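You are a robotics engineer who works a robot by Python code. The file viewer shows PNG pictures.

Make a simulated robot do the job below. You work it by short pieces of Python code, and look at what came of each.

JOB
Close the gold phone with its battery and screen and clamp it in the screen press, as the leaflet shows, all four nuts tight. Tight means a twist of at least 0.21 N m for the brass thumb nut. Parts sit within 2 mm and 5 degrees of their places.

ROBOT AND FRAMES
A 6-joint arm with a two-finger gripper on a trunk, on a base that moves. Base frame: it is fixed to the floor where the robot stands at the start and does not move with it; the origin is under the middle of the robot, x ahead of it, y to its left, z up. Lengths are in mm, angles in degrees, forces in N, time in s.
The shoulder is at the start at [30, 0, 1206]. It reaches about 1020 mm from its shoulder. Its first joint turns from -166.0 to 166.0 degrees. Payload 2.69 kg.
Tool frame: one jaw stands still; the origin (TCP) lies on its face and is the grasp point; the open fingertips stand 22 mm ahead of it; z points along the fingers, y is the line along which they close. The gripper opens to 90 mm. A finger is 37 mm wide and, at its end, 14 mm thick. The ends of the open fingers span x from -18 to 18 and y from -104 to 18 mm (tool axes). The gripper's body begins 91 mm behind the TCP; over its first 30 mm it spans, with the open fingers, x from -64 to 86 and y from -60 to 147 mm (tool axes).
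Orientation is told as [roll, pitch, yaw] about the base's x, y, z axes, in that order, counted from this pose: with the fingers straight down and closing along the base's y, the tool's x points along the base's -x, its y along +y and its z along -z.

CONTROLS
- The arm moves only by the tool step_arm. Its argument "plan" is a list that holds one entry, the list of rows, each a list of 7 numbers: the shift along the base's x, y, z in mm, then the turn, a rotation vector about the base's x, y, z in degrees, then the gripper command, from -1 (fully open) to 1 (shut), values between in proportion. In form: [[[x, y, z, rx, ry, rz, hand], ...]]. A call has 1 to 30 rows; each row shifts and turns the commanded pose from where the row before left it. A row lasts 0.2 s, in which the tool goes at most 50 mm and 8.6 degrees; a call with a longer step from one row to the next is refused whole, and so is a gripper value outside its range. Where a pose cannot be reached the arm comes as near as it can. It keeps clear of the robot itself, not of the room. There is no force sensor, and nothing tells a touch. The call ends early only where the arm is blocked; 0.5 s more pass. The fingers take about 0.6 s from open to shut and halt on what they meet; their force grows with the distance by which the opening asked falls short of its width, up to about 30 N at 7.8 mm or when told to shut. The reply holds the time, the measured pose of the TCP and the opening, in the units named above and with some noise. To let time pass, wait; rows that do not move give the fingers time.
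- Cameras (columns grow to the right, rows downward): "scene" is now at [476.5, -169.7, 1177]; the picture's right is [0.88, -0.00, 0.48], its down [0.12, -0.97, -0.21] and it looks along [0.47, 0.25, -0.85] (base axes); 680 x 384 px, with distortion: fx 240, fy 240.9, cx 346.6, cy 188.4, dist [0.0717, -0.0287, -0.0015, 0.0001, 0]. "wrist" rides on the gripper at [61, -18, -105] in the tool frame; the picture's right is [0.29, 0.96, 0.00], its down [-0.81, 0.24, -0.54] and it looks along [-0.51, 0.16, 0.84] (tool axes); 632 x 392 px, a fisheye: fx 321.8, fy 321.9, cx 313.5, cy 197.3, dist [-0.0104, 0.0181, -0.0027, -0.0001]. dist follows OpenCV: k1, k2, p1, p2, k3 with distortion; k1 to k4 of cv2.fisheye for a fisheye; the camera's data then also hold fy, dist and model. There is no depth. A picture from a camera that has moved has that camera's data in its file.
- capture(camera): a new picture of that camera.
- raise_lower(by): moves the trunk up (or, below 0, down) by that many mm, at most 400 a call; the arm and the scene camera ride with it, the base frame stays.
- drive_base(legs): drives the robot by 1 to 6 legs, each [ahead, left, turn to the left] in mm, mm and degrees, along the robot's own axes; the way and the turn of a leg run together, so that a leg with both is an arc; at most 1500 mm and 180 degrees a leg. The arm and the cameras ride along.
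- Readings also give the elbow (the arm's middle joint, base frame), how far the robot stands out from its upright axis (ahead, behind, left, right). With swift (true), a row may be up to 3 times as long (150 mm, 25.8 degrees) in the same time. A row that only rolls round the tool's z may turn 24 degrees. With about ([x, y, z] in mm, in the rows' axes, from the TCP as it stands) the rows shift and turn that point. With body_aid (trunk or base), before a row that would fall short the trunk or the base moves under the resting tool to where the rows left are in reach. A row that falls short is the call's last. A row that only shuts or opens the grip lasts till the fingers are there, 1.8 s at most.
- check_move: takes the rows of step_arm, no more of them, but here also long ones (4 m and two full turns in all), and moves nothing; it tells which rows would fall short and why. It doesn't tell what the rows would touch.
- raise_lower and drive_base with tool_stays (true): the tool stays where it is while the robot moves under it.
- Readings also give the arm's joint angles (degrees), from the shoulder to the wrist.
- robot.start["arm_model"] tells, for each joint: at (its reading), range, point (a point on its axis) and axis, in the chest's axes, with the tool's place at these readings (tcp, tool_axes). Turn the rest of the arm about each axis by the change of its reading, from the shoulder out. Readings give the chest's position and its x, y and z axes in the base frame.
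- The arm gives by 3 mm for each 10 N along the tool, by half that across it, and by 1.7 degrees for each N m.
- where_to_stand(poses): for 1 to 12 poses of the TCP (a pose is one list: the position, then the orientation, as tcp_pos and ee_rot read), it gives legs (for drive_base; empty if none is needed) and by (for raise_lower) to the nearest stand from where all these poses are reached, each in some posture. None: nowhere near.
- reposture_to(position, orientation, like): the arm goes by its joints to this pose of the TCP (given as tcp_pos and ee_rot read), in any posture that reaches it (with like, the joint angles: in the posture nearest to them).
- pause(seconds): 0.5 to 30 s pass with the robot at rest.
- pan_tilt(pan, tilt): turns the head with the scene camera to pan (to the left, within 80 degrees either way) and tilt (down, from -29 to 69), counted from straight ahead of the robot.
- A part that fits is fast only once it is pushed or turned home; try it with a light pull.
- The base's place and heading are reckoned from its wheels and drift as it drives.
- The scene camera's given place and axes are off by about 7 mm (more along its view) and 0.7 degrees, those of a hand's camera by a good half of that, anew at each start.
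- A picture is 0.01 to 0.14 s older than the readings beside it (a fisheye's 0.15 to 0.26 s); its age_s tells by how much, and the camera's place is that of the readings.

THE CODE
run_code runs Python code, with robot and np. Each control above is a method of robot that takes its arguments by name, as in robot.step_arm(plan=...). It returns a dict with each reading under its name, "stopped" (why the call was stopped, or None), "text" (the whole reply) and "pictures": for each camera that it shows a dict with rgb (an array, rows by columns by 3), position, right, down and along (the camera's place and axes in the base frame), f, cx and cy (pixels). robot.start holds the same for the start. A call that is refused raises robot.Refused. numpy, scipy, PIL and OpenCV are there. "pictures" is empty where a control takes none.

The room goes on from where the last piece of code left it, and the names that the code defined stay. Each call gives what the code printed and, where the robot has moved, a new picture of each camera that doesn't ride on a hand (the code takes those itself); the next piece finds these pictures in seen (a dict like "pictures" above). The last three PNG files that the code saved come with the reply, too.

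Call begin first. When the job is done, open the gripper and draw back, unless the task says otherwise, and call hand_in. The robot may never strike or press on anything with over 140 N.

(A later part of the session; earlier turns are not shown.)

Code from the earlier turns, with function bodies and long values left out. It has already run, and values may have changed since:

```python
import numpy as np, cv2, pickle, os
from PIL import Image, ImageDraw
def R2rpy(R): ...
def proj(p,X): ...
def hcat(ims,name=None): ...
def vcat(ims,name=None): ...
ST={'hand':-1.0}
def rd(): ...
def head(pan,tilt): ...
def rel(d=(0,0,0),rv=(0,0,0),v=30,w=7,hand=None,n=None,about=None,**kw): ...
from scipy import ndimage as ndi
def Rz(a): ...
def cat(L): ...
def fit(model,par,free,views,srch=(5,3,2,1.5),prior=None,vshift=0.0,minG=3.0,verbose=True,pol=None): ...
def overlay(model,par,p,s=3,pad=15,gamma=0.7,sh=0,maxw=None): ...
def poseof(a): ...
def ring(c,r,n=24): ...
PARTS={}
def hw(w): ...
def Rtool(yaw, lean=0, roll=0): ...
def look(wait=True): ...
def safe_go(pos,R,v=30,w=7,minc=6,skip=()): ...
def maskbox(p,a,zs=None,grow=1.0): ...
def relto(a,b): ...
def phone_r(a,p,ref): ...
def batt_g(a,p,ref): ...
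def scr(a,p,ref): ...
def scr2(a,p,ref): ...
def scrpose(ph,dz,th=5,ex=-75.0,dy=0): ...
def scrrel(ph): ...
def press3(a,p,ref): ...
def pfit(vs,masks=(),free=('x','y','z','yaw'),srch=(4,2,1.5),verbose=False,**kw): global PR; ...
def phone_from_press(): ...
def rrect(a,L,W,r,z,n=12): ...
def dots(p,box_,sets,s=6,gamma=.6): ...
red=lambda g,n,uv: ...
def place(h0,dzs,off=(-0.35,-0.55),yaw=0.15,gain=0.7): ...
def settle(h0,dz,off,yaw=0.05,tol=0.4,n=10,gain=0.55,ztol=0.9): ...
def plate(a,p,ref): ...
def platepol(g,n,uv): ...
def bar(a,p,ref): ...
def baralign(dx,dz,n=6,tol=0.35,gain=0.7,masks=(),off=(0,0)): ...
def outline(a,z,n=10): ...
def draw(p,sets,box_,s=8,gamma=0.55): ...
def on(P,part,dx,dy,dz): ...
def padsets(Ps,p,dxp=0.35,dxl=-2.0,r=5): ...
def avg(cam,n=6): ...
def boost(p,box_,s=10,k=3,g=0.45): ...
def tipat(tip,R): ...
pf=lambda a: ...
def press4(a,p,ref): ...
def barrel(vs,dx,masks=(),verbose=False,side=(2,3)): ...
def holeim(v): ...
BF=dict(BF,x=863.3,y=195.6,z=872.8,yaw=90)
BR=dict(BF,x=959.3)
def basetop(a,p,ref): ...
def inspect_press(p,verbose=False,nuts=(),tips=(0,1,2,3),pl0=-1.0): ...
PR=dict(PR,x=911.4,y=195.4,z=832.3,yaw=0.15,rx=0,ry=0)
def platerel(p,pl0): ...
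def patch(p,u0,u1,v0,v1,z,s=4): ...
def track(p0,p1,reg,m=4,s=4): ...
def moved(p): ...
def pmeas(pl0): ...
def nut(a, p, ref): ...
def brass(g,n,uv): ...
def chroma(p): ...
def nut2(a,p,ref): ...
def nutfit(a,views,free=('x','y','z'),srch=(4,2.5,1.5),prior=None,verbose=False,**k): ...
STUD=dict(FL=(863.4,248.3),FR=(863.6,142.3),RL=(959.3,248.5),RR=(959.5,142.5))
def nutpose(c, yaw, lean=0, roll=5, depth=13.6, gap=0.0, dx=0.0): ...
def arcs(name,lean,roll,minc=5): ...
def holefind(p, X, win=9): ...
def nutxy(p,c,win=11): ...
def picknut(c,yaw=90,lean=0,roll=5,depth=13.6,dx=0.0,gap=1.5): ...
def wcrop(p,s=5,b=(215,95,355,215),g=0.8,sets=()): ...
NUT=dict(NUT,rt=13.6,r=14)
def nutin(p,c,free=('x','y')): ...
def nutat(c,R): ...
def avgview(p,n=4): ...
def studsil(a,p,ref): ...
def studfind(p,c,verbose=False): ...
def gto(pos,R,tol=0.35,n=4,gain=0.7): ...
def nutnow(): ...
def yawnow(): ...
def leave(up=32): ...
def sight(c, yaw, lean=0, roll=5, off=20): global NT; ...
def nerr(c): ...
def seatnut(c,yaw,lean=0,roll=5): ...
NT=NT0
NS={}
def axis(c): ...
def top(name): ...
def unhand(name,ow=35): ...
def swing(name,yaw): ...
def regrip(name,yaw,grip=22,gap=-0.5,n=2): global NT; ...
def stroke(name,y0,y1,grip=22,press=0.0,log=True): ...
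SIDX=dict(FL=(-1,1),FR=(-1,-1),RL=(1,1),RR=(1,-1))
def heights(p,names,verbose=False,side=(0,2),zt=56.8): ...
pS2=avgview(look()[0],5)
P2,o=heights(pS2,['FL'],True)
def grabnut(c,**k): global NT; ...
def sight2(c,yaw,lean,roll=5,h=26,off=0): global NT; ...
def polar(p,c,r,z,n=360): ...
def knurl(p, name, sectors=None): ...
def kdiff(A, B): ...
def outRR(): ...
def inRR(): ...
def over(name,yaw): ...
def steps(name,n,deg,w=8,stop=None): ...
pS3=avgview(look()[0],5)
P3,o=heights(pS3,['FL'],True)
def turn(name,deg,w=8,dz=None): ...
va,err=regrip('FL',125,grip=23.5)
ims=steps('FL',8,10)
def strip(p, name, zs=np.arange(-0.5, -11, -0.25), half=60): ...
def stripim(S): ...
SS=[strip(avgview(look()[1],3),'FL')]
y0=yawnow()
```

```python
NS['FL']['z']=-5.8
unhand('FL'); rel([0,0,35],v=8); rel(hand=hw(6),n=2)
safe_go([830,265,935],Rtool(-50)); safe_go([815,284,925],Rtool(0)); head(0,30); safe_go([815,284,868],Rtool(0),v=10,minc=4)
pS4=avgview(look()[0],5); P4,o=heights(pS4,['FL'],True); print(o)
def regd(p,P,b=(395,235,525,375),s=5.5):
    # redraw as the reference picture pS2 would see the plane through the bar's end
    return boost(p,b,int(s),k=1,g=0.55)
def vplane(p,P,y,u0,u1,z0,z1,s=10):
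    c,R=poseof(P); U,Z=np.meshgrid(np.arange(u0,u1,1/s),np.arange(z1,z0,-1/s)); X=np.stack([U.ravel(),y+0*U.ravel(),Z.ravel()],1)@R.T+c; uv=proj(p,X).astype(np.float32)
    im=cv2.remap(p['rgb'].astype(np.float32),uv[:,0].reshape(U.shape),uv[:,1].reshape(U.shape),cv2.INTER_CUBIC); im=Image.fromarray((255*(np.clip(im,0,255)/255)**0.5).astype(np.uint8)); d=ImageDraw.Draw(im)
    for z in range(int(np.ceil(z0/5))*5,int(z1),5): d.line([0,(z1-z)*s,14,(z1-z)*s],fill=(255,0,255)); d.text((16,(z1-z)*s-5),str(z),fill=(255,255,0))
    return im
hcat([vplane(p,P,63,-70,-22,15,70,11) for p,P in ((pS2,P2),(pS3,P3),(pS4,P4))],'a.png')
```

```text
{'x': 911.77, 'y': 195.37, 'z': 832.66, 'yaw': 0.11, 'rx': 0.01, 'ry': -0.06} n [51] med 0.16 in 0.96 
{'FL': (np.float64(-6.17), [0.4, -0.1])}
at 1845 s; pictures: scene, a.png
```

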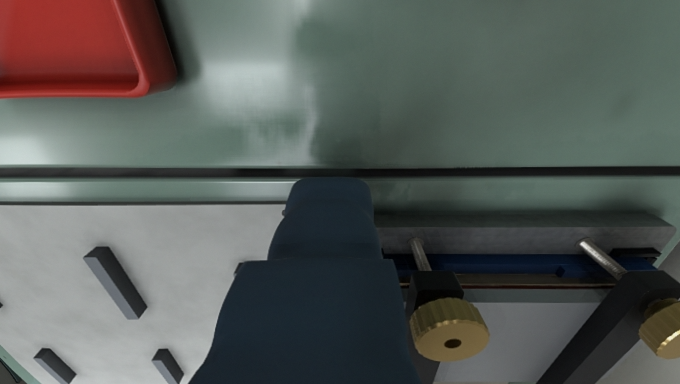

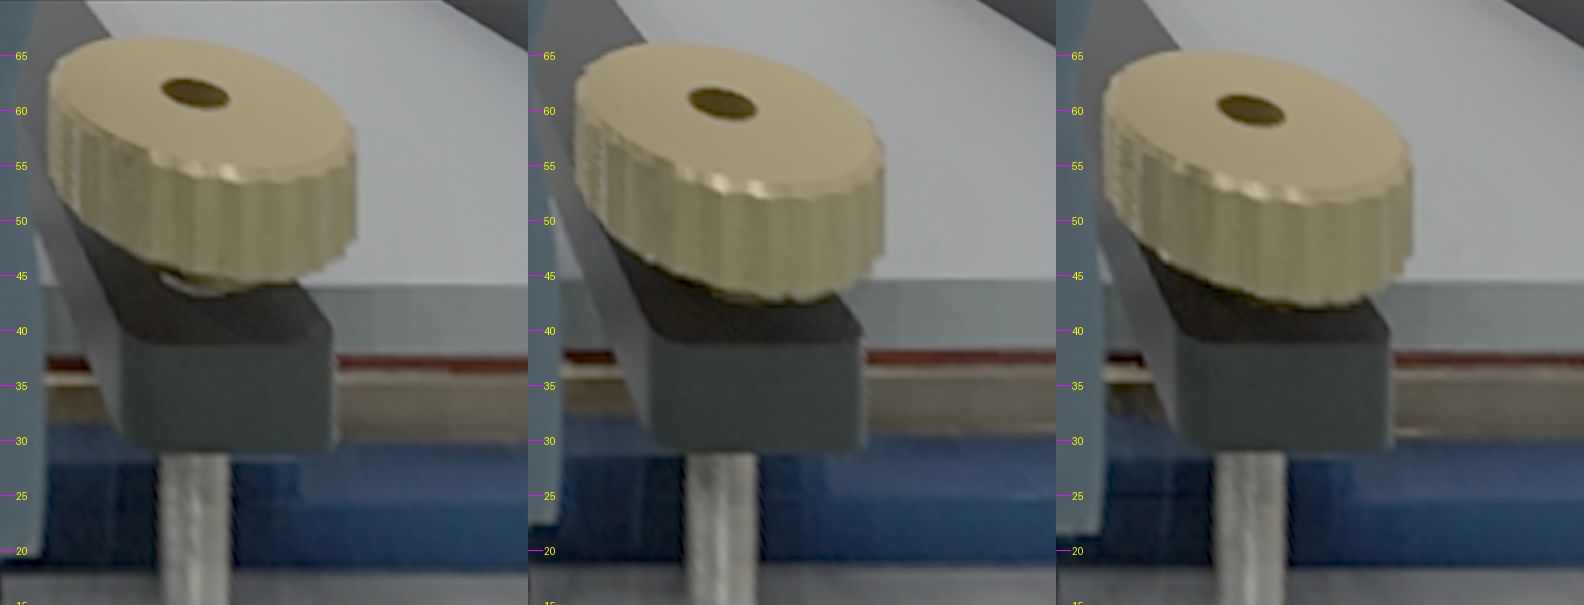

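```python
src='''
def myaw(n=2):
    ys=[]
    for i in range(n): rd(); ys.append(yawnow())
    return float(np.mean(ys))
def stroke(name,y0,y1,grip=22,w=8,n=2):
    s=NS[name]; swing(name,y0); va,err=regrip(name,y0,grip,n=n); w0=ST['w']; ya=yawnow()
    turn(name,y0-y1,w=w); vb=look(); lag=yawnow()-(ya-(y0-y1)); s['z']=max(s['z']-(y0-y1)/360,s.get('zmin',-6.0))
    print(name,'ang',s['ang'],'err',err.round(1),'w',w0,ST['w'],'lag %.1f'%lag,'z %.2f'%s['z'],'hole',holefind(va[1],nutnow(),10).round(1) if 0 else holefind(vb[1],nutnow(),10).round(1))
    return va,vb,lag
'''
open('/workdir/runs/start0/lib13.py','a').write(src); exec(src)
safe_go([815,284,925],Rtool(0),v=15); head(0,18); rel(hand=hw(35),n=2); safe_go([900,255,940],Rtool(90))
NS['RL']['depth']=13.0
over('RL',112); ims=[]
for i in range(5):
    y1=-12 if i<4 else 30
    va,vb,lag=stroke('RL',112,y1); ims.append(wcrop(vb[1],s=2.4)); unhand('RL')
    if lag>0.7: break
hcat(ims,'a.png')
```

```text
RL ang 496 err [-0.5  0.1 -0.4] w 26.0 26.0 lag -0.0 z -4.44 hole [286.  168.1]
RL ang 620 err [ 0.2 -0.3 -0.1] w 26.7 26.3 lag -0.2 z -4.79 hole [285.6 168.8]
RL ang 744 err [-0.5  0.3 -0. ] w 27.1 26.4 lag 0.0 z -5.13 hole [286.1 167.8]
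RL ang 868 err [0.  0.3 0.5] w 26.6 26.4 lag 0.0 z -5.48 hole [285.9 168.6]
RL ang 950 err [-0.1  0.  -0.1] w 26.9 26.7 lag 0.1 z -5.71 hole [285.8 168.9]
at 1916 s; pictures: scene, a.png
```

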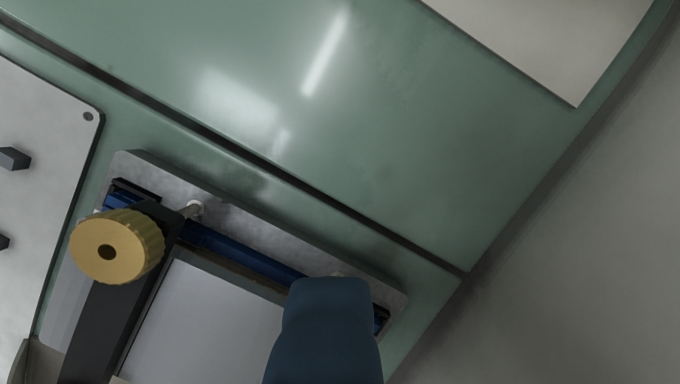

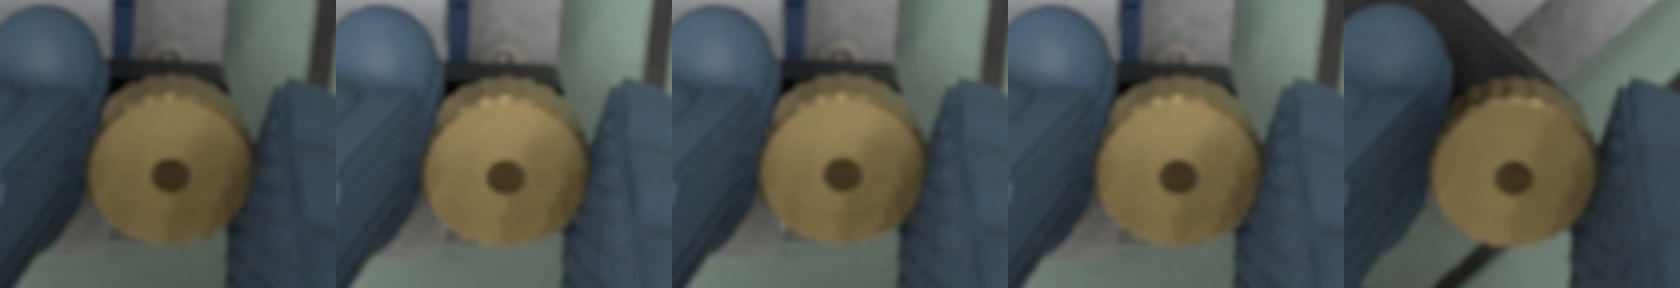

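```python
rel([0,0,35],v=8); safe_go([900,235,940],Rtool(0)); safe_go([875,195,940],Rtool(-60,-7,5))
NS['FR']['depth']=13.0
over('FR',-60); ims=[]
for i in range(9):
    va,vb,lag=stroke('FR',-36,-98); ims.append(wcrop(vb[1],s=2.4)); unhand('FR')
    if lag>0.7: break
vcat([hcat(ims[k:k+5]) for k in range(0,len(ims),5)],'a.png')
```

```text
FR ang 434 err [-0.1  0.1  0.2] w 26.3 26.3 lag -0.1 z -3.93 hole [285.7 167.5]
FR ang 496 err [ 0.4 -0.4 -0.1] w 26.3 26.3 lag -0.2 z -4.11 hole [285.5 168. ]
FR ang 558 err [ 0.2 -0.3 -0.4] w 26.2 26.2 lag 0.2 z -4.28 hole [285.5 168. ]
FR ang 620 err [-0.3  0.3  0.3] w 26.3 26.3 lag 0.0 z -4.45 hole [285.4 167.6]
FR ang 682 err [-0.5  0.3  0.5] w 26.3 26.3 lag 0.2 z -4.62 hole [285.2 168.6]
FR ang 744 err [ 0.  -0.1 -0.3] w 26.4 26.4 lag 0.1 z -4.79 hole [285.9 166.9]
FR ang 806 err [0.4 0.2 0.1] w 26.3 26.3 lag 0.0 z -4.97 hole [285.8 167.4]
FR ang 868 err [0.3 0.  0.2] w 26.5 26.5 lag 0.4 z -5.14 hole [285.8 167.7]
FR ang 930 err [-0.2  0.4 -0.3] w 26.3 26.3 lag 0.3 z -5.31 hole [285.6 167.4]
at 2012 s; pictures: scene, a.png
```

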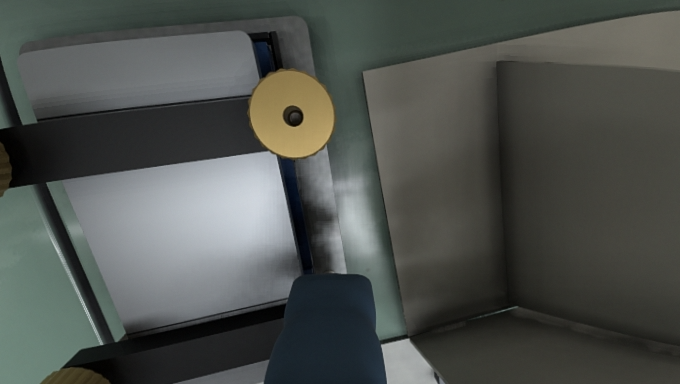

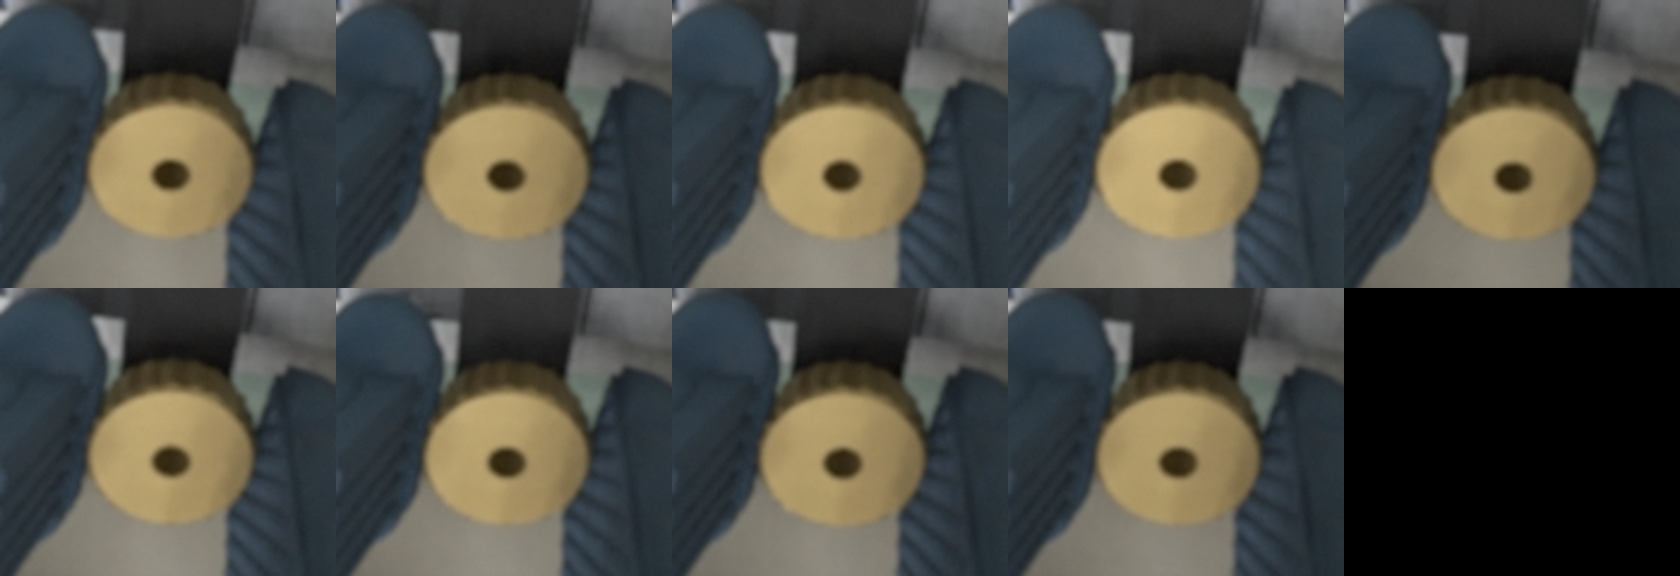

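```python
def outFR():
    rel([0,0,30],v=8); safe_go(ST['pos']+[0,45,12],ST['R'],v=15,minc=4); safe_go([895,235,940],Rtool(0))
outFR(); inRR(); ims=[]
for i in range(14):
    va,vb,lag=stroke('RR',100,80,n=1); ims.append(wcrop(vb[1],s=2.4)); unhand('RR')
    if lag>0.75: break
hcat(ims[::3],'a.png')
```

```text
RR ang 396 err [-0.5  0.5 -0. ] w 26.9 27.1 lag 0.0 z -3.76 hole [287.4 163. ]
RR ang 416 err [-0.3  0.5  0.3] w 26.8 26.8 lag -0.3 z -3.81 hole [287.4 163.5]
RR ang 436 err [ 0.3 -0.3 -0.2] w 26.6 26.6 lag 0.0 z -3.87 hole [288.3 164.5]
RR ang 456 err [0.  0.2 0.2] w 26.8 26.8 lag -0.2 z -3.92 hole [287.4 165.7]
RR ang 476 err [-0.8 -0.5 -0.2] w 26.9 26.6 lag -0.1 z -3.98 hole [287.2 166.6]
RR ang 496 err [0.2 0.1 0.2] w 26.7 26.7 lag 0.2 z -4.03 hole [288.  165.7]
RR ang 516 err [-0.4  0.3  0.1] w 26.7 26.7 lag -0.3 z -4.09 hole [287.8 164. ]
RR ang 536 err [ 0.1 -0.1 -0.1] w 26.6 26.6 lag 0.4 z -4.14 hole [287.8 166.4]
RR ang 556 err [ 0.1 -0.4 -0.7] w 26.5 26.5 lag 0.2 z -4.20 hole [288.1 166.5]
RR ang 576 err [-0.2 -0.4  0.7] w 27.2 27.2 lag 0.3 z -4.26 hole [286.8 167.8]
RR ang 596 err [-0.4 -0.3 -0.2] w 26.8 26.3 lag 0.2 z -4.31 hole [288.  164.4]
RR ang 616 err [-0.5 -0.3  0.4] w 26.6 26.6 lag 0.1 z -4.37 hole [287.6 166.6]
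RR ang 636 err [-0.3 -0.7 -0.6] w 27.0 27.0 lag 0.3 z -4.42 hole [287.5 166.3]
RR ang 656 err [-0.1 -0.4 -0.4] w 26.4 26.4 lag 0.0 z -4.48 hole [288.4 165.7]
at 2137 s; pictures: scene, a.png
```

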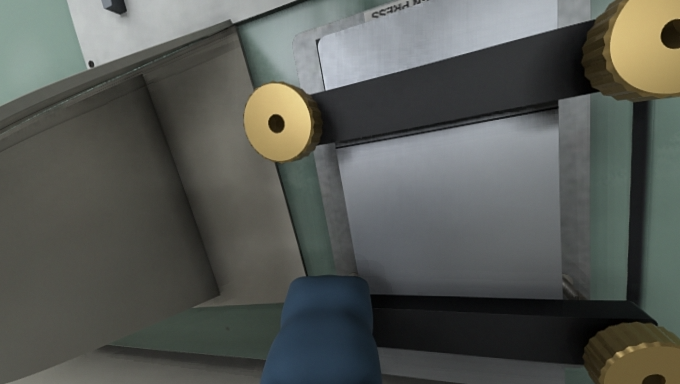

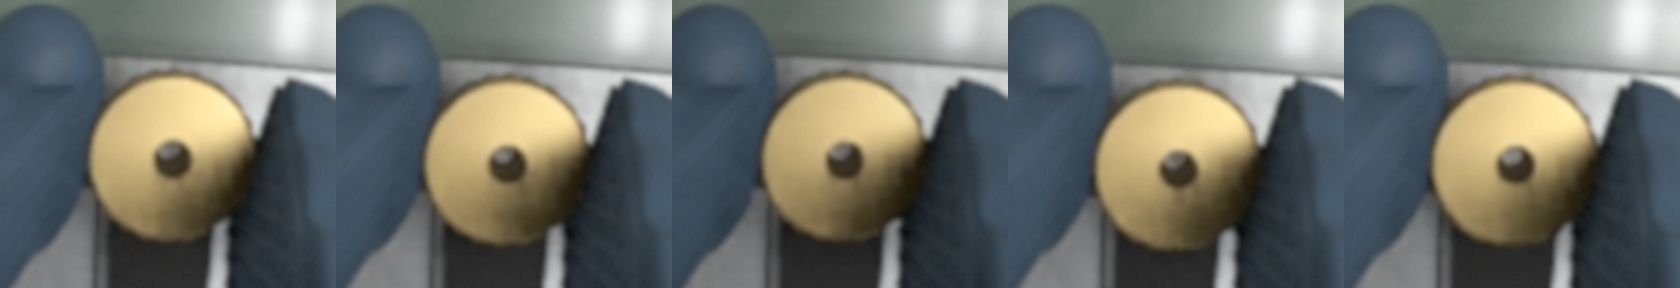

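```python
NS['RR']['depth']=13.1; ims=[]
for i in range(14):
    va,vb,lag=stroke('RR',100,80,n=1); ims.append(wcrop(vb[1],s=2.4)); unhand('RR')
    if lag>0.75: break
hcat(ims[::3],'a.png')
```

```text
RR ang 676 err [-0.1  0.4 -0.6] w 26.9 26.9 lag 0.1 z -4.53 hole [287.4 166.3]
RR ang 696 err [-0.1 -0.3  0.1] w 26.7 26.9 lag -0.1 z -4.59 hole [287.3 166.6]
RR ang 716 err [ 0.1 -0.2 -0.2] w 26.5 26.5 lag -0.1 z -4.64 hole [288.4 166.5]
RR ang 736 err [-0.5 -0.3  0.1] w 26.6 26.6 lag 0.1 z -4.70 hole [287.8 164.7]
RR ang 756 err [ 0.5 -0.2 -0.7] w 26.7 27.2 lag 0.0 z -4.76 hole [287.7 165.5]
RR ang 776 err [-0.5  0.2 -0. ] w 26.4 26.4 lag 0.1 z -4.81 hole [287.8 166.5]
RR ang 796 err [-0.1  0.3 -0. ] w 26.6 26.6 lag 0.2 z -4.87 hole [287.9 163.5]
RR ang 816 err [-0.   0.4 -0.1] w 26.9 26.9 lag 0.5 z -4.92 hole [287.7 164.5]
RR ang 836 err [-0.7 -0.2 -0.3] w 27.0 26.4 lag -0.2 z -4.98 hole [288.  164.7]
RR ang 856 err [-0.  -0.4 -0. ] w 26.7 26.7 lag 0.5 z -5.03 hole [287.8 166.1]
RR ang 876 err [ 0.1 -0.3  0.2] w 26.9 26.2 lag -0.1 z -5.09 hole [287.9 164.5]
RR ang 896 err [ 0.2 -0.4  0.5] w 26.6 26.6 lag -0.2 z -5.14 hole [288.2 165.6]
RR ang 916 err [-0.1  0.4 -0.4] w 27.1 27.1 lag 0.0 z -5.20 hole [287.5 166.2]
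RR ang 936 err [ 0.5  0.4 -1. ] w 26.6 26.6 lag 0.1 z -5.26 hole [288.5 166.8]
at 2249 s; pictures: scene, a.png
```

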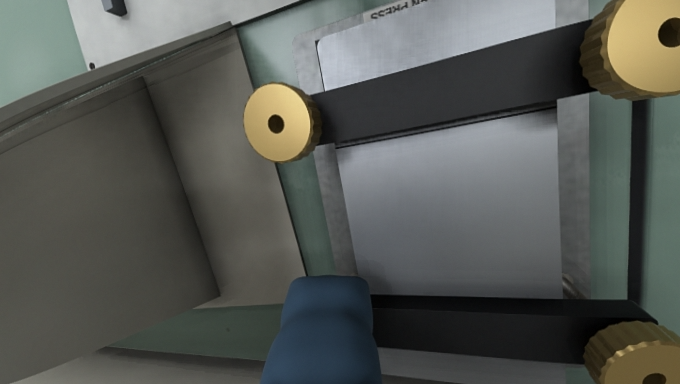

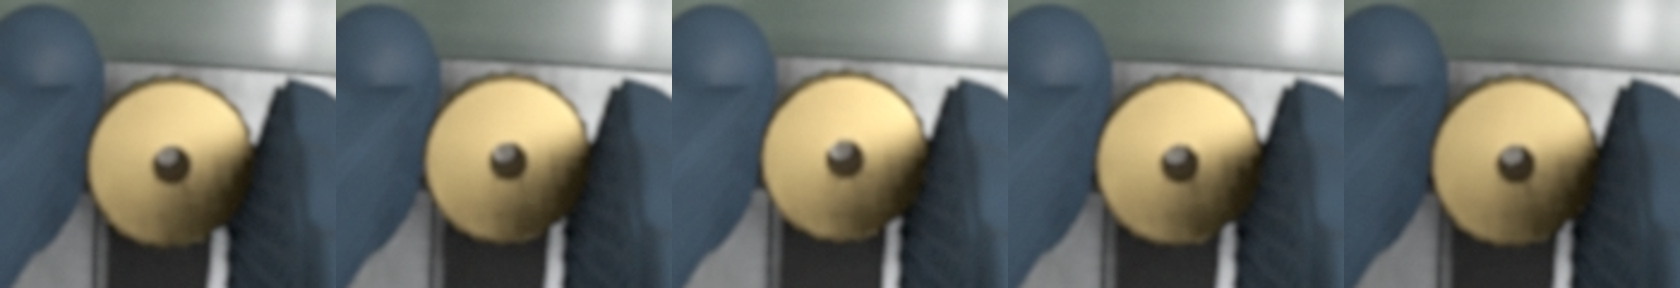

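```python
outRR(); rel(hand=hw(15),n=2)
safe_go([960,215,945],Rtool(90)); head(0,10); vs=look(); p=avgview(vs[0],4)
src='''
def nutrings(a,p,ref):
    c,R=poseof(a); out=[]
    for sx,sy in SIDX.values():
        X,T=ring([48*sx,53*sy,a['zn']],3.0,16); out.append((X@R.T+c,T@R.T))
    return cat(out)
def inspect2(p,pl0=0.3,zn=54.8,verbose=True):
    q=p
    for m in (BF,BR): q=maskbox(q,m,grow=1)
    for k in SIDX: q=maskbox(q,dict(x=STUD[k][0],y=STUD[k][1],z=888,yaw=0,L=28,W=28,h=15))
    qb=maskbox(q,dict(PARTS['plate'],x=PR['x']+pl0))
    mdl=lambda a,pp,ref: nutrings(a,pp,ref) if pp.get('tag')=='tips' else basetop(a,pp,ref)
    P1=fit(mdl,dict(PR,zn=zn),['x','y','z','yaw','rx','ry','zn'],[dict(p,tag='tips'),qb],srch=(4,2,1.5),prior=dict(z=1,rx=.4,ry=.4,zn=.3),verbose=verbose)
    a=fit(plate,on(P1,dict(PARTS['plate'],top=True),pl0,0,29.8),['x','y','z','yaw'],[q],pol=platepol,srch=(5,3,2,1.5),prior=dict(z=.3),verbose=verbose)
    print('plate',*relto(a,P1)); return P1,a
'''
open('/workdir/runs/start0/lib13.py','a').write(src); exec(src)
P1,a=inspect2(p)
p['rgb']=p['rgb'].astype(np.uint8)
overlay(lambda aa,p,r:cat([basetop(P1,p,P1),nutrings(P1,p,P1),plate(aa,p,r)]),a,p,s=3,pad=30).save('a.png')
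```

```text
{'x': 911.52, 'y': 195.65, 'z': 831.94, 'yaw': 0.16, 'rx': -0.11, 'ry': -0.15, 'zn': 55.32} n [64, 58] med 0.15 in 0.95 
{'x': 912.1, 'y': 195.81, 'z': 862.18, 'yaw': 0.2} n [96] med 0.26 in 1.00 
plate [ 0.65  0.1  30.24] [ 0.   -0.    0.04]
at 2257 s; pictures: scene, a.png
```

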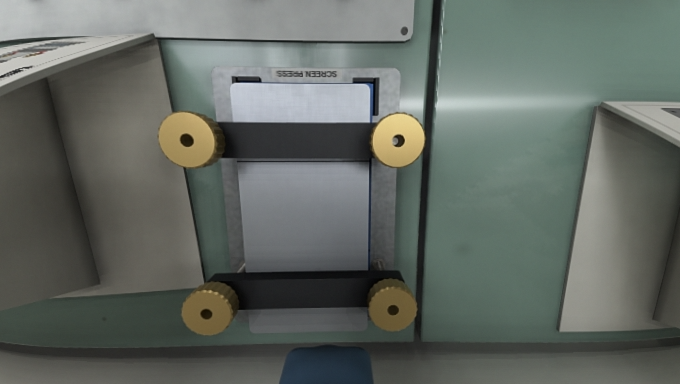

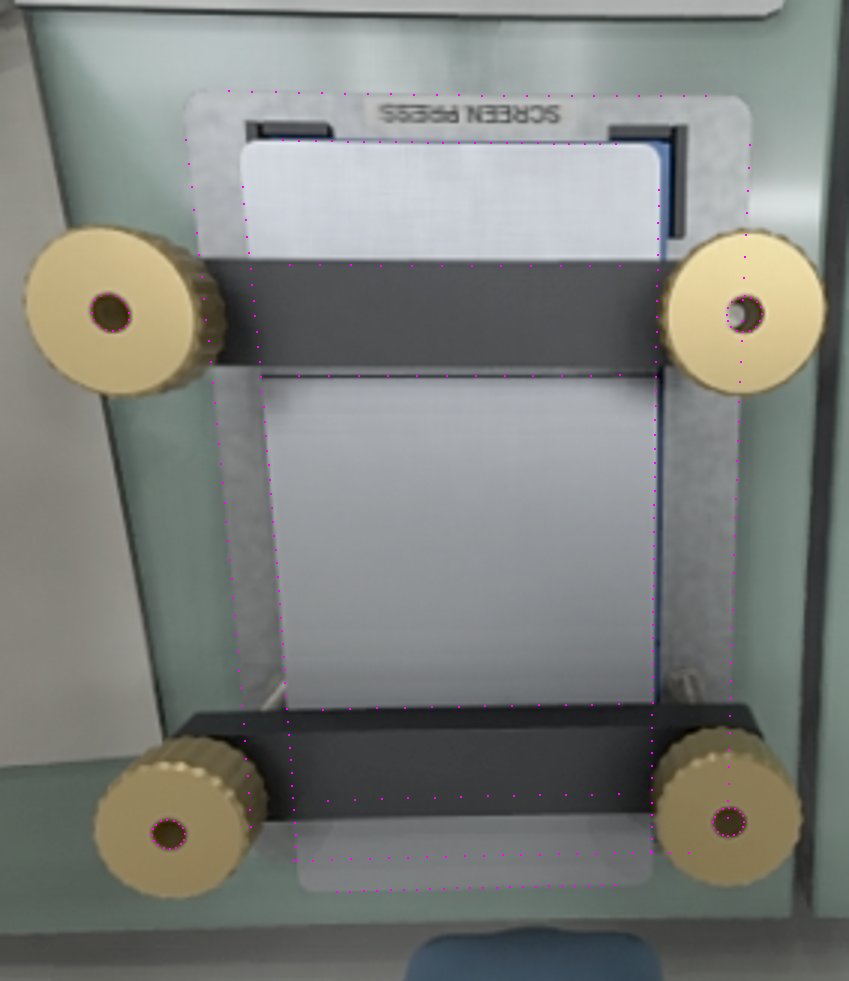

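```python
src='''
def hphase(p,name):
    # tooth phase against the hand's heading (degrees modulo 15), from the brass outline
    t=top(name); q=dict(p); q['mask']=np.zeros_like(p['mask'])
    a=nutfit(dict(NUT,x=t[0],y=t[1],z=t[2],use='ht'),[q],('x','y'),srch=(4,2.5,1.5)); c=np.array([a['x'],a['y'],t[2]])
    yaw=R2rpy(p['Rt'])[2]; g=p['rgb'].astype(np.float32); ch=(g[...,0]-g[...,2])/(g[...,0]+g[...,2]+25); out=[]
    cam=p['position']-c; steep=np.hypot(cam[0],cam[1])/cam[2]<0.3
    for off,z in ((180,-1.2 if steep else -10.6),(0,-1.2)):
        ph=np.arange(-52.5,52.5,0.5); th=np.radians(yaw+off+ph); rs=np.arange(12.6,15.4,0.2); S=[]
        for r in rs:
            uv=proj(p,np.stack([c[0]+r*np.cos(th),c[1]+r*np.sin(th),c[2]+z+0*th],1)).astype(np.float32); S.append(cv2.remap(ch,uv[None,:,0],uv[None,:,1],cv2.INTER_CUBIC)[0])
        S=np.clip(np.array(S),0,None).mean(0); S=S-ndi.uniform_filter1d(S,30,mode='nearest'); W=np.hanning(len(ph)); F=(S*W*np.exp(-24j*np.radians(ph))).sum()/W.sum(); out.append(F)
    return np.array(out)
def pdeg(F): return np.round(-np.degrees(np.angle(F))/24,1)
def steps(name,n,deg,w=5,stop=None,y0=None):
    ims=[]; cmd=myaw(3) if y0 is None else y0; p=avgview(look()[1],2); print('start',round(cmd,2),ST['w'],pdeg(hphase(p,name)))
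    for i in range(n):
        turn(name,deg,w=w,dz=NS[name].get('dzs',-1/360)*deg); cmd-=deg; ys=[yawnow()]; vs=look(); ys.append(yawnow()); p=avgview(vs[1],2); F=hphase(p,name); ims.append(wcrop(p,s=2.4))
        lag=np.mean(ys)-cmd; print(name,NS[name]['ang'],'yaw %.0f'%cmd,'lag %.2f'%lag,np.round(np.array(ys)-cmd,1),'w',ST['w'],nerr(NS[name]['c']).round(1),'phase',pdeg(F),np.abs(F*1000).round())
        if stop and lag>stop: print('resistance'); break
    NS[name]['cmd']=cmd
    return ims
'''
open('/workdir/runs/start0/lib13.py','a').write(src); exec(src)
head(0,18); rel(hand=hw(35),n=2); safe_go([880,245,940],Rtool(100))
NS['FL']['depth']=12.8
over('FL',125); va,err=regrip('FL',125,grip=22.5); print(err,ST['w'])
ims=steps('FL',20,10,stop=0.6)
vcat([hcat(ims[k:k+5]) for k in range(0,len(ims),5)],'a.png')
```

```text
[-0.09 -0.52 -0.23] 27.1
start 124.98 27.1 [-0.5  0.1]
FL 985 yaw 115 lag 0.20 [0.2 0.2] w 27.1 [ 0.8  0.1 -5.5] phase [-0.8  0.2] [3. 4.]
FL 995 yaw 105 lag 0.00 [0. 0.] w 27.1 [ 0.2 -0.  -5.6] phase [-1.3 -0.3] [4. 4.]
FL 1005 yaw 95 lag 0.05 [ 0.1 -0. ] w 27.1 [ 0.6 -0.3 -5.4] phase [-1.2  0.1] [3. 4.]
FL 1015 yaw 85 lag 0.40 [0.4 0.4] w 27.1 [ 0.4  0.2 -5.4] phase [-1.2  0.3] [5. 4.]
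FL 1025 yaw 75 lag 0.20 [0.2 0.2] w 26.6 [ 0.4 -0.2 -5.7] phase [-1.   0.1] [4. 3.]
FL 1035 yaw 65 lag 0.20 [0.2 0.2] w 27.1 [ 0.3 -0.3 -5.4] phase [-1.2  0.1] [5. 4.]
FL 1045 yaw 55 lag 0.10 [0.1 0.1] w 27.1 [ 0.4 -0.  -5.7] phase [-0.5  0.6] [5. 5.]
FL 1055 yaw 45 lag 0.20 [0.2 0.2] w 27.1 [ 0.6 -0.5 -5.3] phase [-0.8  0.5] [3. 5.]
FL 1065 yaw 35 lag -0.20 [-0.2 -0.2] w 26.9 [ 0.5 -0.4 -5.5] phase [-0.8  0.3] [4. 4.]
FL 1075 yaw 25 lag 0.10 [0.1 0.1] w 27.3 [ 0.6 -0.4 -5.9] phase [-0.7 -0.2] [2. 3.]
FL 1085 yaw 15 lag 0.40 [0.4 0.4] w 27.3 [ 0.5 -0.4 -5.8] phase [-0.3  0.9] [3. 4.]
FL 1095 yaw 5 lag 0.00 [0. 0.] w 27.3 [ 0.1 -0.3 -5.9] phase [-0.7  0.5] [4. 4.]
FL 1105 yaw -5 lag 0.20 [0.2 0.2] w 27.3 [ 0.2 -0.8 -6.1] phase [-0.2  0.9] [4. 4.]
FL 1115 yaw -15 lag 0.20 [0.2 0.2] w 27.3 [ 0.2 -0.2 -6. ] phase [0.2 0.4] [3. 4.]
FL 1125 yaw -25 lag 0.00 [0. 0.] w 27.3 [ 0.1 -0.3 -6. ] phase [0.2 1.5] [4. 4.]
FL 1135 yaw -35 lag 0.15 [0.2 0.1] w 27.3 [ 0.1 -0.7 -5.8] phase [0.6 0.9] [4. 4.]
FL 1145 yaw -45 lag 0.00 [0. 0.] w 27.2 [ 0.3 -0.4 -6.1] phase [0.5 0.9] [3. 4.]
FL 1155 yaw -55 lag 0.40 [0.4 0.4] w 27.2 [ 0.4 -0.7 -5.7] phase [0.8 1.8] [4. 4.]
FL 1165 yaw -65 lag 0.10 [0.1 0.1] w 27.2 [-0.2 -0.3 -6. ] phase [0.8 1.6] [3. 4.]
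FL 1175 yaw -75 lag 0.10 [0.1 0.1] w 27.2 [ 0.  -0.7 -6. ] phase [1.  0.9] [4. 5.]
at 2288 s; pictures: scene, a.png
```

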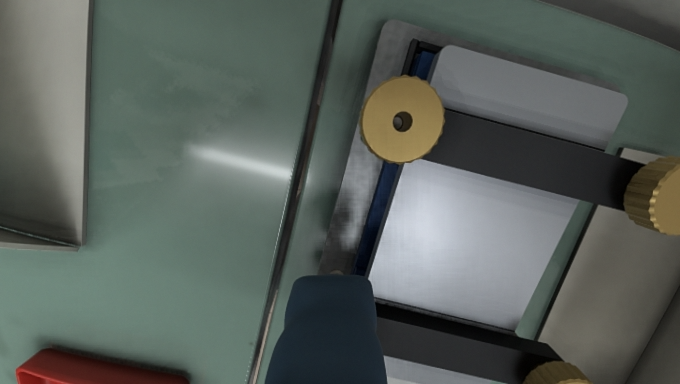

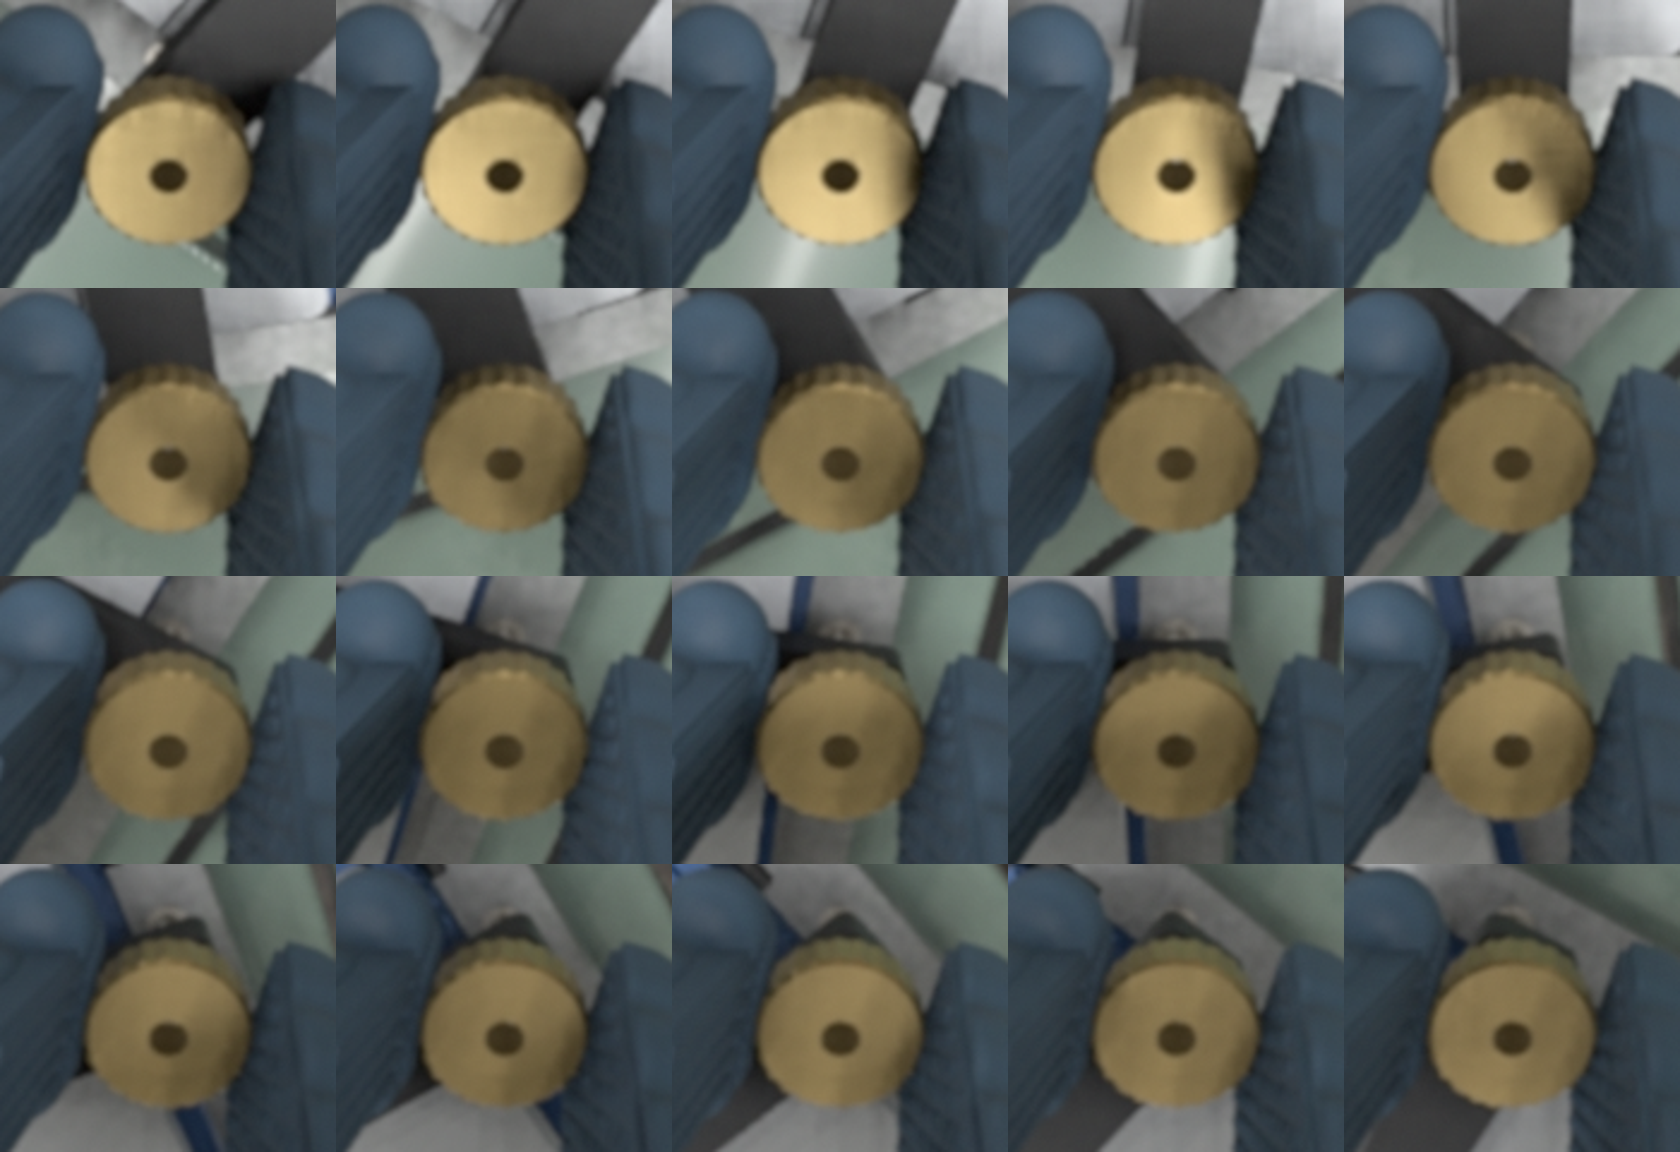

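```python
ims=steps('FL',5,10,stop=0.6,y0=NS['FL']['cmd'])
```

```text
start -75.02 27.2 [0.8 1.4]
FL 1185 yaw -85 lag 0.20 [0.2 0.2] w 27.2 [ 0.  -0.1 -6.1] phase [1.  1.2] [4. 3.]
FL 1195 yaw -95 lag 0.10 [0.1 0.1] w 27.2 [ 0.  -0.4 -6.2] phase [1.1 1.5] [4. 3.]
FL 1205 yaw -105 lag 0.40 [0.4 0.4] w 27.2 [-0.5 -0.1 -6.2] phase [0.4 0.6] [4. 2.]
FL 1215 yaw -115 lag 0.30 [0.3 0.3] w 27.2 [-0.4 -0.5 -6.2] phase [ 1.2 -1.2] [3. 3.]
FL 1225 yaw -125 lag 0.40 [0.4 0.4] w 27.2 [-0.5 -0.  -6.5] phase [ 1.2 -0.8] [2. 3.]
at 2293 s; pictures: scene
```

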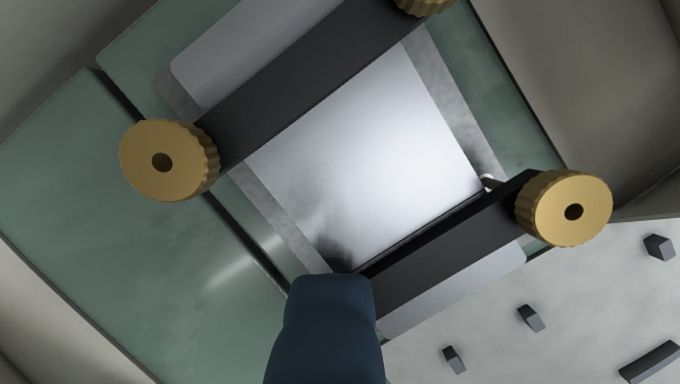

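```python
NS['FL']['z']=-6.4
vs=look(); y1=myaw(3); rel(hand=hw(35),n=4); y2=myaw(3); print('spring back',y2-y1)
rel(Rz(yawnow())@[0,2.5,2.0],n=1); rel([0,0,35],v=8); rel(hand=hw(6),n=2)
safe_go([830,265,935],Rtool(-60)); safe_go([815,284,925],Rtool(0)); head(0,30); safe_go([815,284,868],Rtool(0),v=10,minc=4)
pS5=avgview(look()[0],5); P5,o=heights(pS5,['FL'],True,zt=54.2); print(o)
hcat([vplane(p,P,63,-70,-22,15,70,11) for p,P in ((pS3,P3),(pS4,P4),(pS5,P5))],'a.png')
```

```text
spring back 0.0
{'x': 911.75, 'y': 195.51, 'z': 832.6, 'yaw': 0.18, 'rx': 0.01, 'ry': 0.0} n [51] med 0.20 in 0.96 
{'FL': (np.float64(-6.96), [0.3, -0.1])}
at 2307 s; pictures: scene, a.png
```

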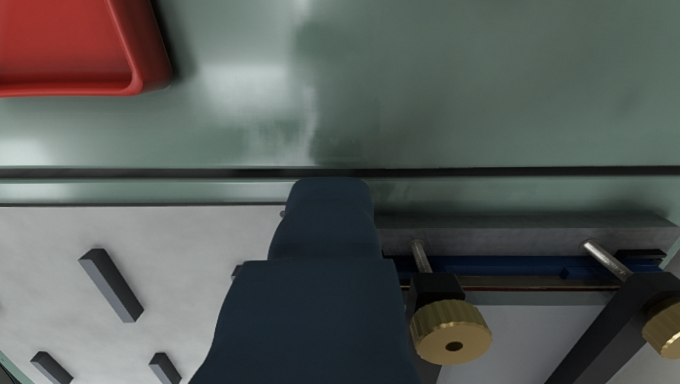

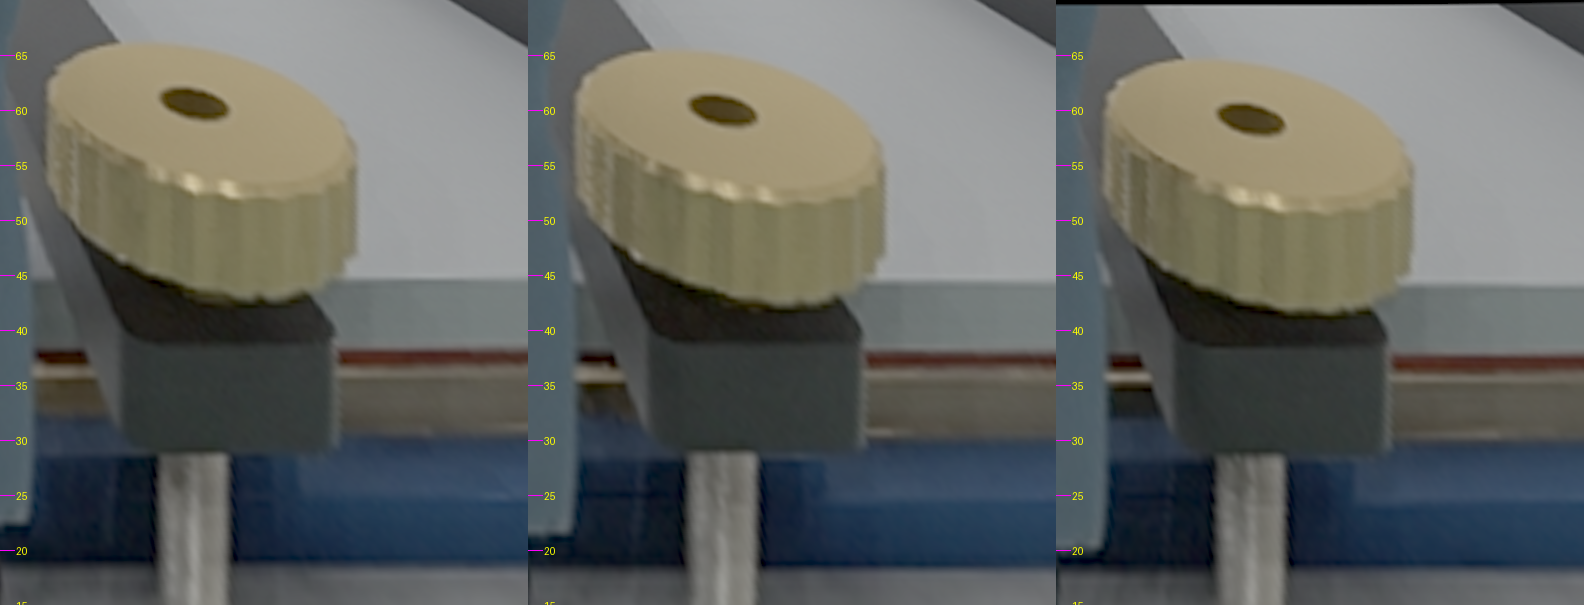

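```python
safe_go([815,284,925],Rtool(0),v=15); head(0,18); rel(hand=hw(35),n=2); safe_go([845,255,935],Rtool(100))
NS['FL']['z']=-6.4; NS['FL']['depth']=12.7
over('FL',125); va,err=regrip('FL',125,grip=22.5); print(err,ST['w'])
ims=steps('FL',10,10,stop=0.65)
```

```text
[-0.41  0.02 -0.11] 26.9
start 124.78 26.9 [6.1 5.8]
FL 1235 yaw 115 lag 0.20 [0.2 0.2] w 26.9 [-0.1 -0.1 -6. ] phase [5.1 5.5] [4. 3.]
FL 1245 yaw 105 lag 0.20 [0.2 0.2] w 26.9 [-0.   0.1 -6.4] phase [5.  6.1] [3. 3.]
FL 1255 yaw 95 lag 0.20 [0.2 0.2] w 26.9 [ 0.1  0.3 -6.3] phase [4.9 6.4] [4. 3.]
FL 1265 yaw 85 lag 0.40 [0.4 0.4] w 26.9 [ 0.4  0.  -6.3] phase [4.5 6.6] [4. 4.]
FL 1275 yaw 75 lag 0.40 [0.4 0.4] w 26.9 [ 0.4 -0.  -6.5] phase [4.7 6.5] [4. 3.]
FL 1285 yaw 65 lag 0.30 [0.3 0.3] w 26.9 [ 0.2 -0.  -6.8] phase [4.8 6.5] [4. 4.]
FL 1295 yaw 55 lag -0.00 [-0. -0.] w 26.9 [ 0.4 -0.2 -6.5] phase [4.1 6.7] [3. 4.]
FL 1305 yaw 45 lag 0.10 [0.1 0.1] w 26.9 [-0.3 -0.  -6.5] phase [5.4 6.2] [4. 4.]
FL 1315 yaw 35 lag -0.00 [-0. -0.] w 26.9 [ 0.2 -0.4 -6.7] phase [5.4 5.9] [4. 4.]
FL 1325 yaw 25 lag 0.30 [0.3 0.3] w 26.9 [ 0.4 -0.1 -6.4] phase [5.6 6.9] [4. 4.]
at 2333 s; pictures: scene
```

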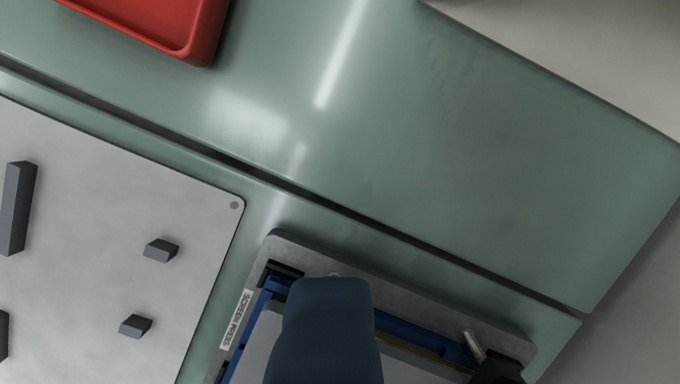

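```python
ims=steps('FL',15,10,stop=0.65,y0=NS['FL']['cmd'])
```

```text
start 24.78 26.9 [5.1 7.3]
FL 1335 yaw 15 lag -0.00 [-0. -0.] w 26.9 [ 0.1 -0.1 -6.9] phase [5.  6.4] [4. 4.]
FL 1345 yaw 5 lag 0.20 [0.3 0.1] w 26.9 [ 0.3  0.1 -6.6] phase [4.6 6.3] [4. 4.]
FL 1355 yaw -5 lag 0.30 [0.3 0.3] w 26.9 [-0.   0.4 -6.3] phase [5.  6.4] [4. 4.]
FL 1365 yaw -15 lag 0.20 [0.2 0.2] w 26.9 [ 0.4 -0.4 -6.5] phase [5.3 6.6] [4. 3.]
FL 1375 yaw -25 lag -0.00 [-0. -0.] w 26.9 [ 0.4 -0.  -6.7] phase [5.8 5.9] [4. 3.]
FL 1385 yaw -35 lag 0.20 [0.2 0.2] w 26.9 [ 0.  -0.2 -6.6] phase [5.3 6.4] [4. 3.]
FL 1395 yaw -45 lag 0.20 [0.2 0.2] w 26.9 [ 0.3 -0.3 -6.7] phase [5.9 6.1] [3. 4.]
FL 1405 yaw -55 lag 0.30 [0.3 0.3] w 26.9 [-0.1  0.  -6.9] phase [5.6 5.8] [3. 4.]
FL 1415 yaw -65 lag 0.10 [0.1 0.1] w 26.9 [ 0.5  0.2 -6.7] phase [5.4 5.5] [3. 4.]
FL 1425 yaw -75 lag 0.50 [0.5 0.5] w 26.9 [ 0.4 -0.2 -6.9] phase [4.7 5.5] [4. 2.]
FL 1435 yaw -85 lag -0.00 [-0. -0.] w 26.9 [ 0.1  0.1 -6.7] phase [5.6 5.1] [4. 2.]
FL 1445 yaw -95 lag 0.15 [0.2 0.1] w 26.9 [ 0.1 -0.2 -6.8] phase [5.5 6.2] [5. 2.]
FL 1455 yaw -105 lag 0.40 [0.4 0.4] w 26.9 [ 0.2 -0.  -7. ] phase [5.5 6.7] [3. 3.]
FL 1465 yaw -115 lag 0.25 [0.3 0.2] w 26.9 [ 0.5  0.3 -7.1] phase [6.3 7.2] [4. 2.]
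FL 1475 yaw -125 lag 0.05 [0.1 0. ] w 26.9 [ 0.1  0.2 -6.8] phase [5.6 7.4] [4. 2.]
at 2349 s; pictures: scene
```

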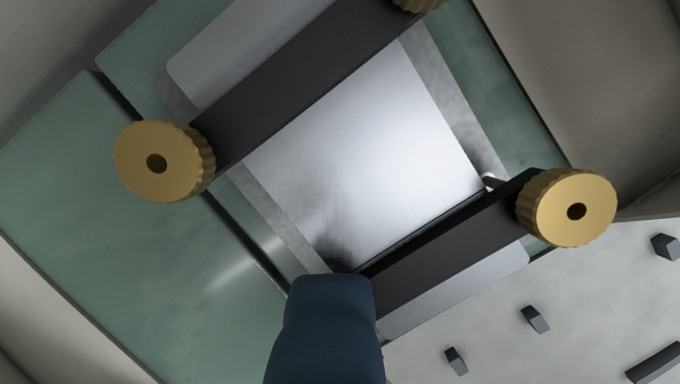

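```python
NS['FL']['z']=-7.05
unhand('FL'); rel([0,0,35],v=8); rel(hand=hw(6),n=2)
safe_go([830,265,935],Rtool(-60)); safe_go([815,284,925],Rtool(0)); head(0,30); safe_go([815,284,868],Rtool(0),v=10,minc=4)
pS6=avgview(look()[0],5); P6,o=heights(pS6,['FL'],True,zt=53.5); print(o)
hcat([vplane(p,P,63,-70,-22,15,70,11) for p,P in ((pS4,P4),(pS5,P5),(pS6,P6))],'a.png')
head(0,36); safe_go([815,284,846],Rtool(0),v=6,minc=4); pS7=avgview(look()[0],5)
uv=proj(pS7,top('FL')-[0,0,14])[0].astype(int); print(uv)
boost(pS7,(uv[0]-70,uv[1]-50,uv[0]+70,min(384,uv[1]+60)),8,k=1,g=0.45).transpose(Image.FLIP_TOP_BOTTOM).save('b.png')
```

```text
{'x': 911.56, 'y': 195.27, 'z': 833.05, 'yaw': 0.12, 'rx': 0.01, 'ry': -0.1} n [50] med 0.16 in 0.96 
{'FL': (np.float64(-7.59), [0.4, -0.1])}
[454 308]
at 2363 s; pictures: scene, a.png, b.png
```

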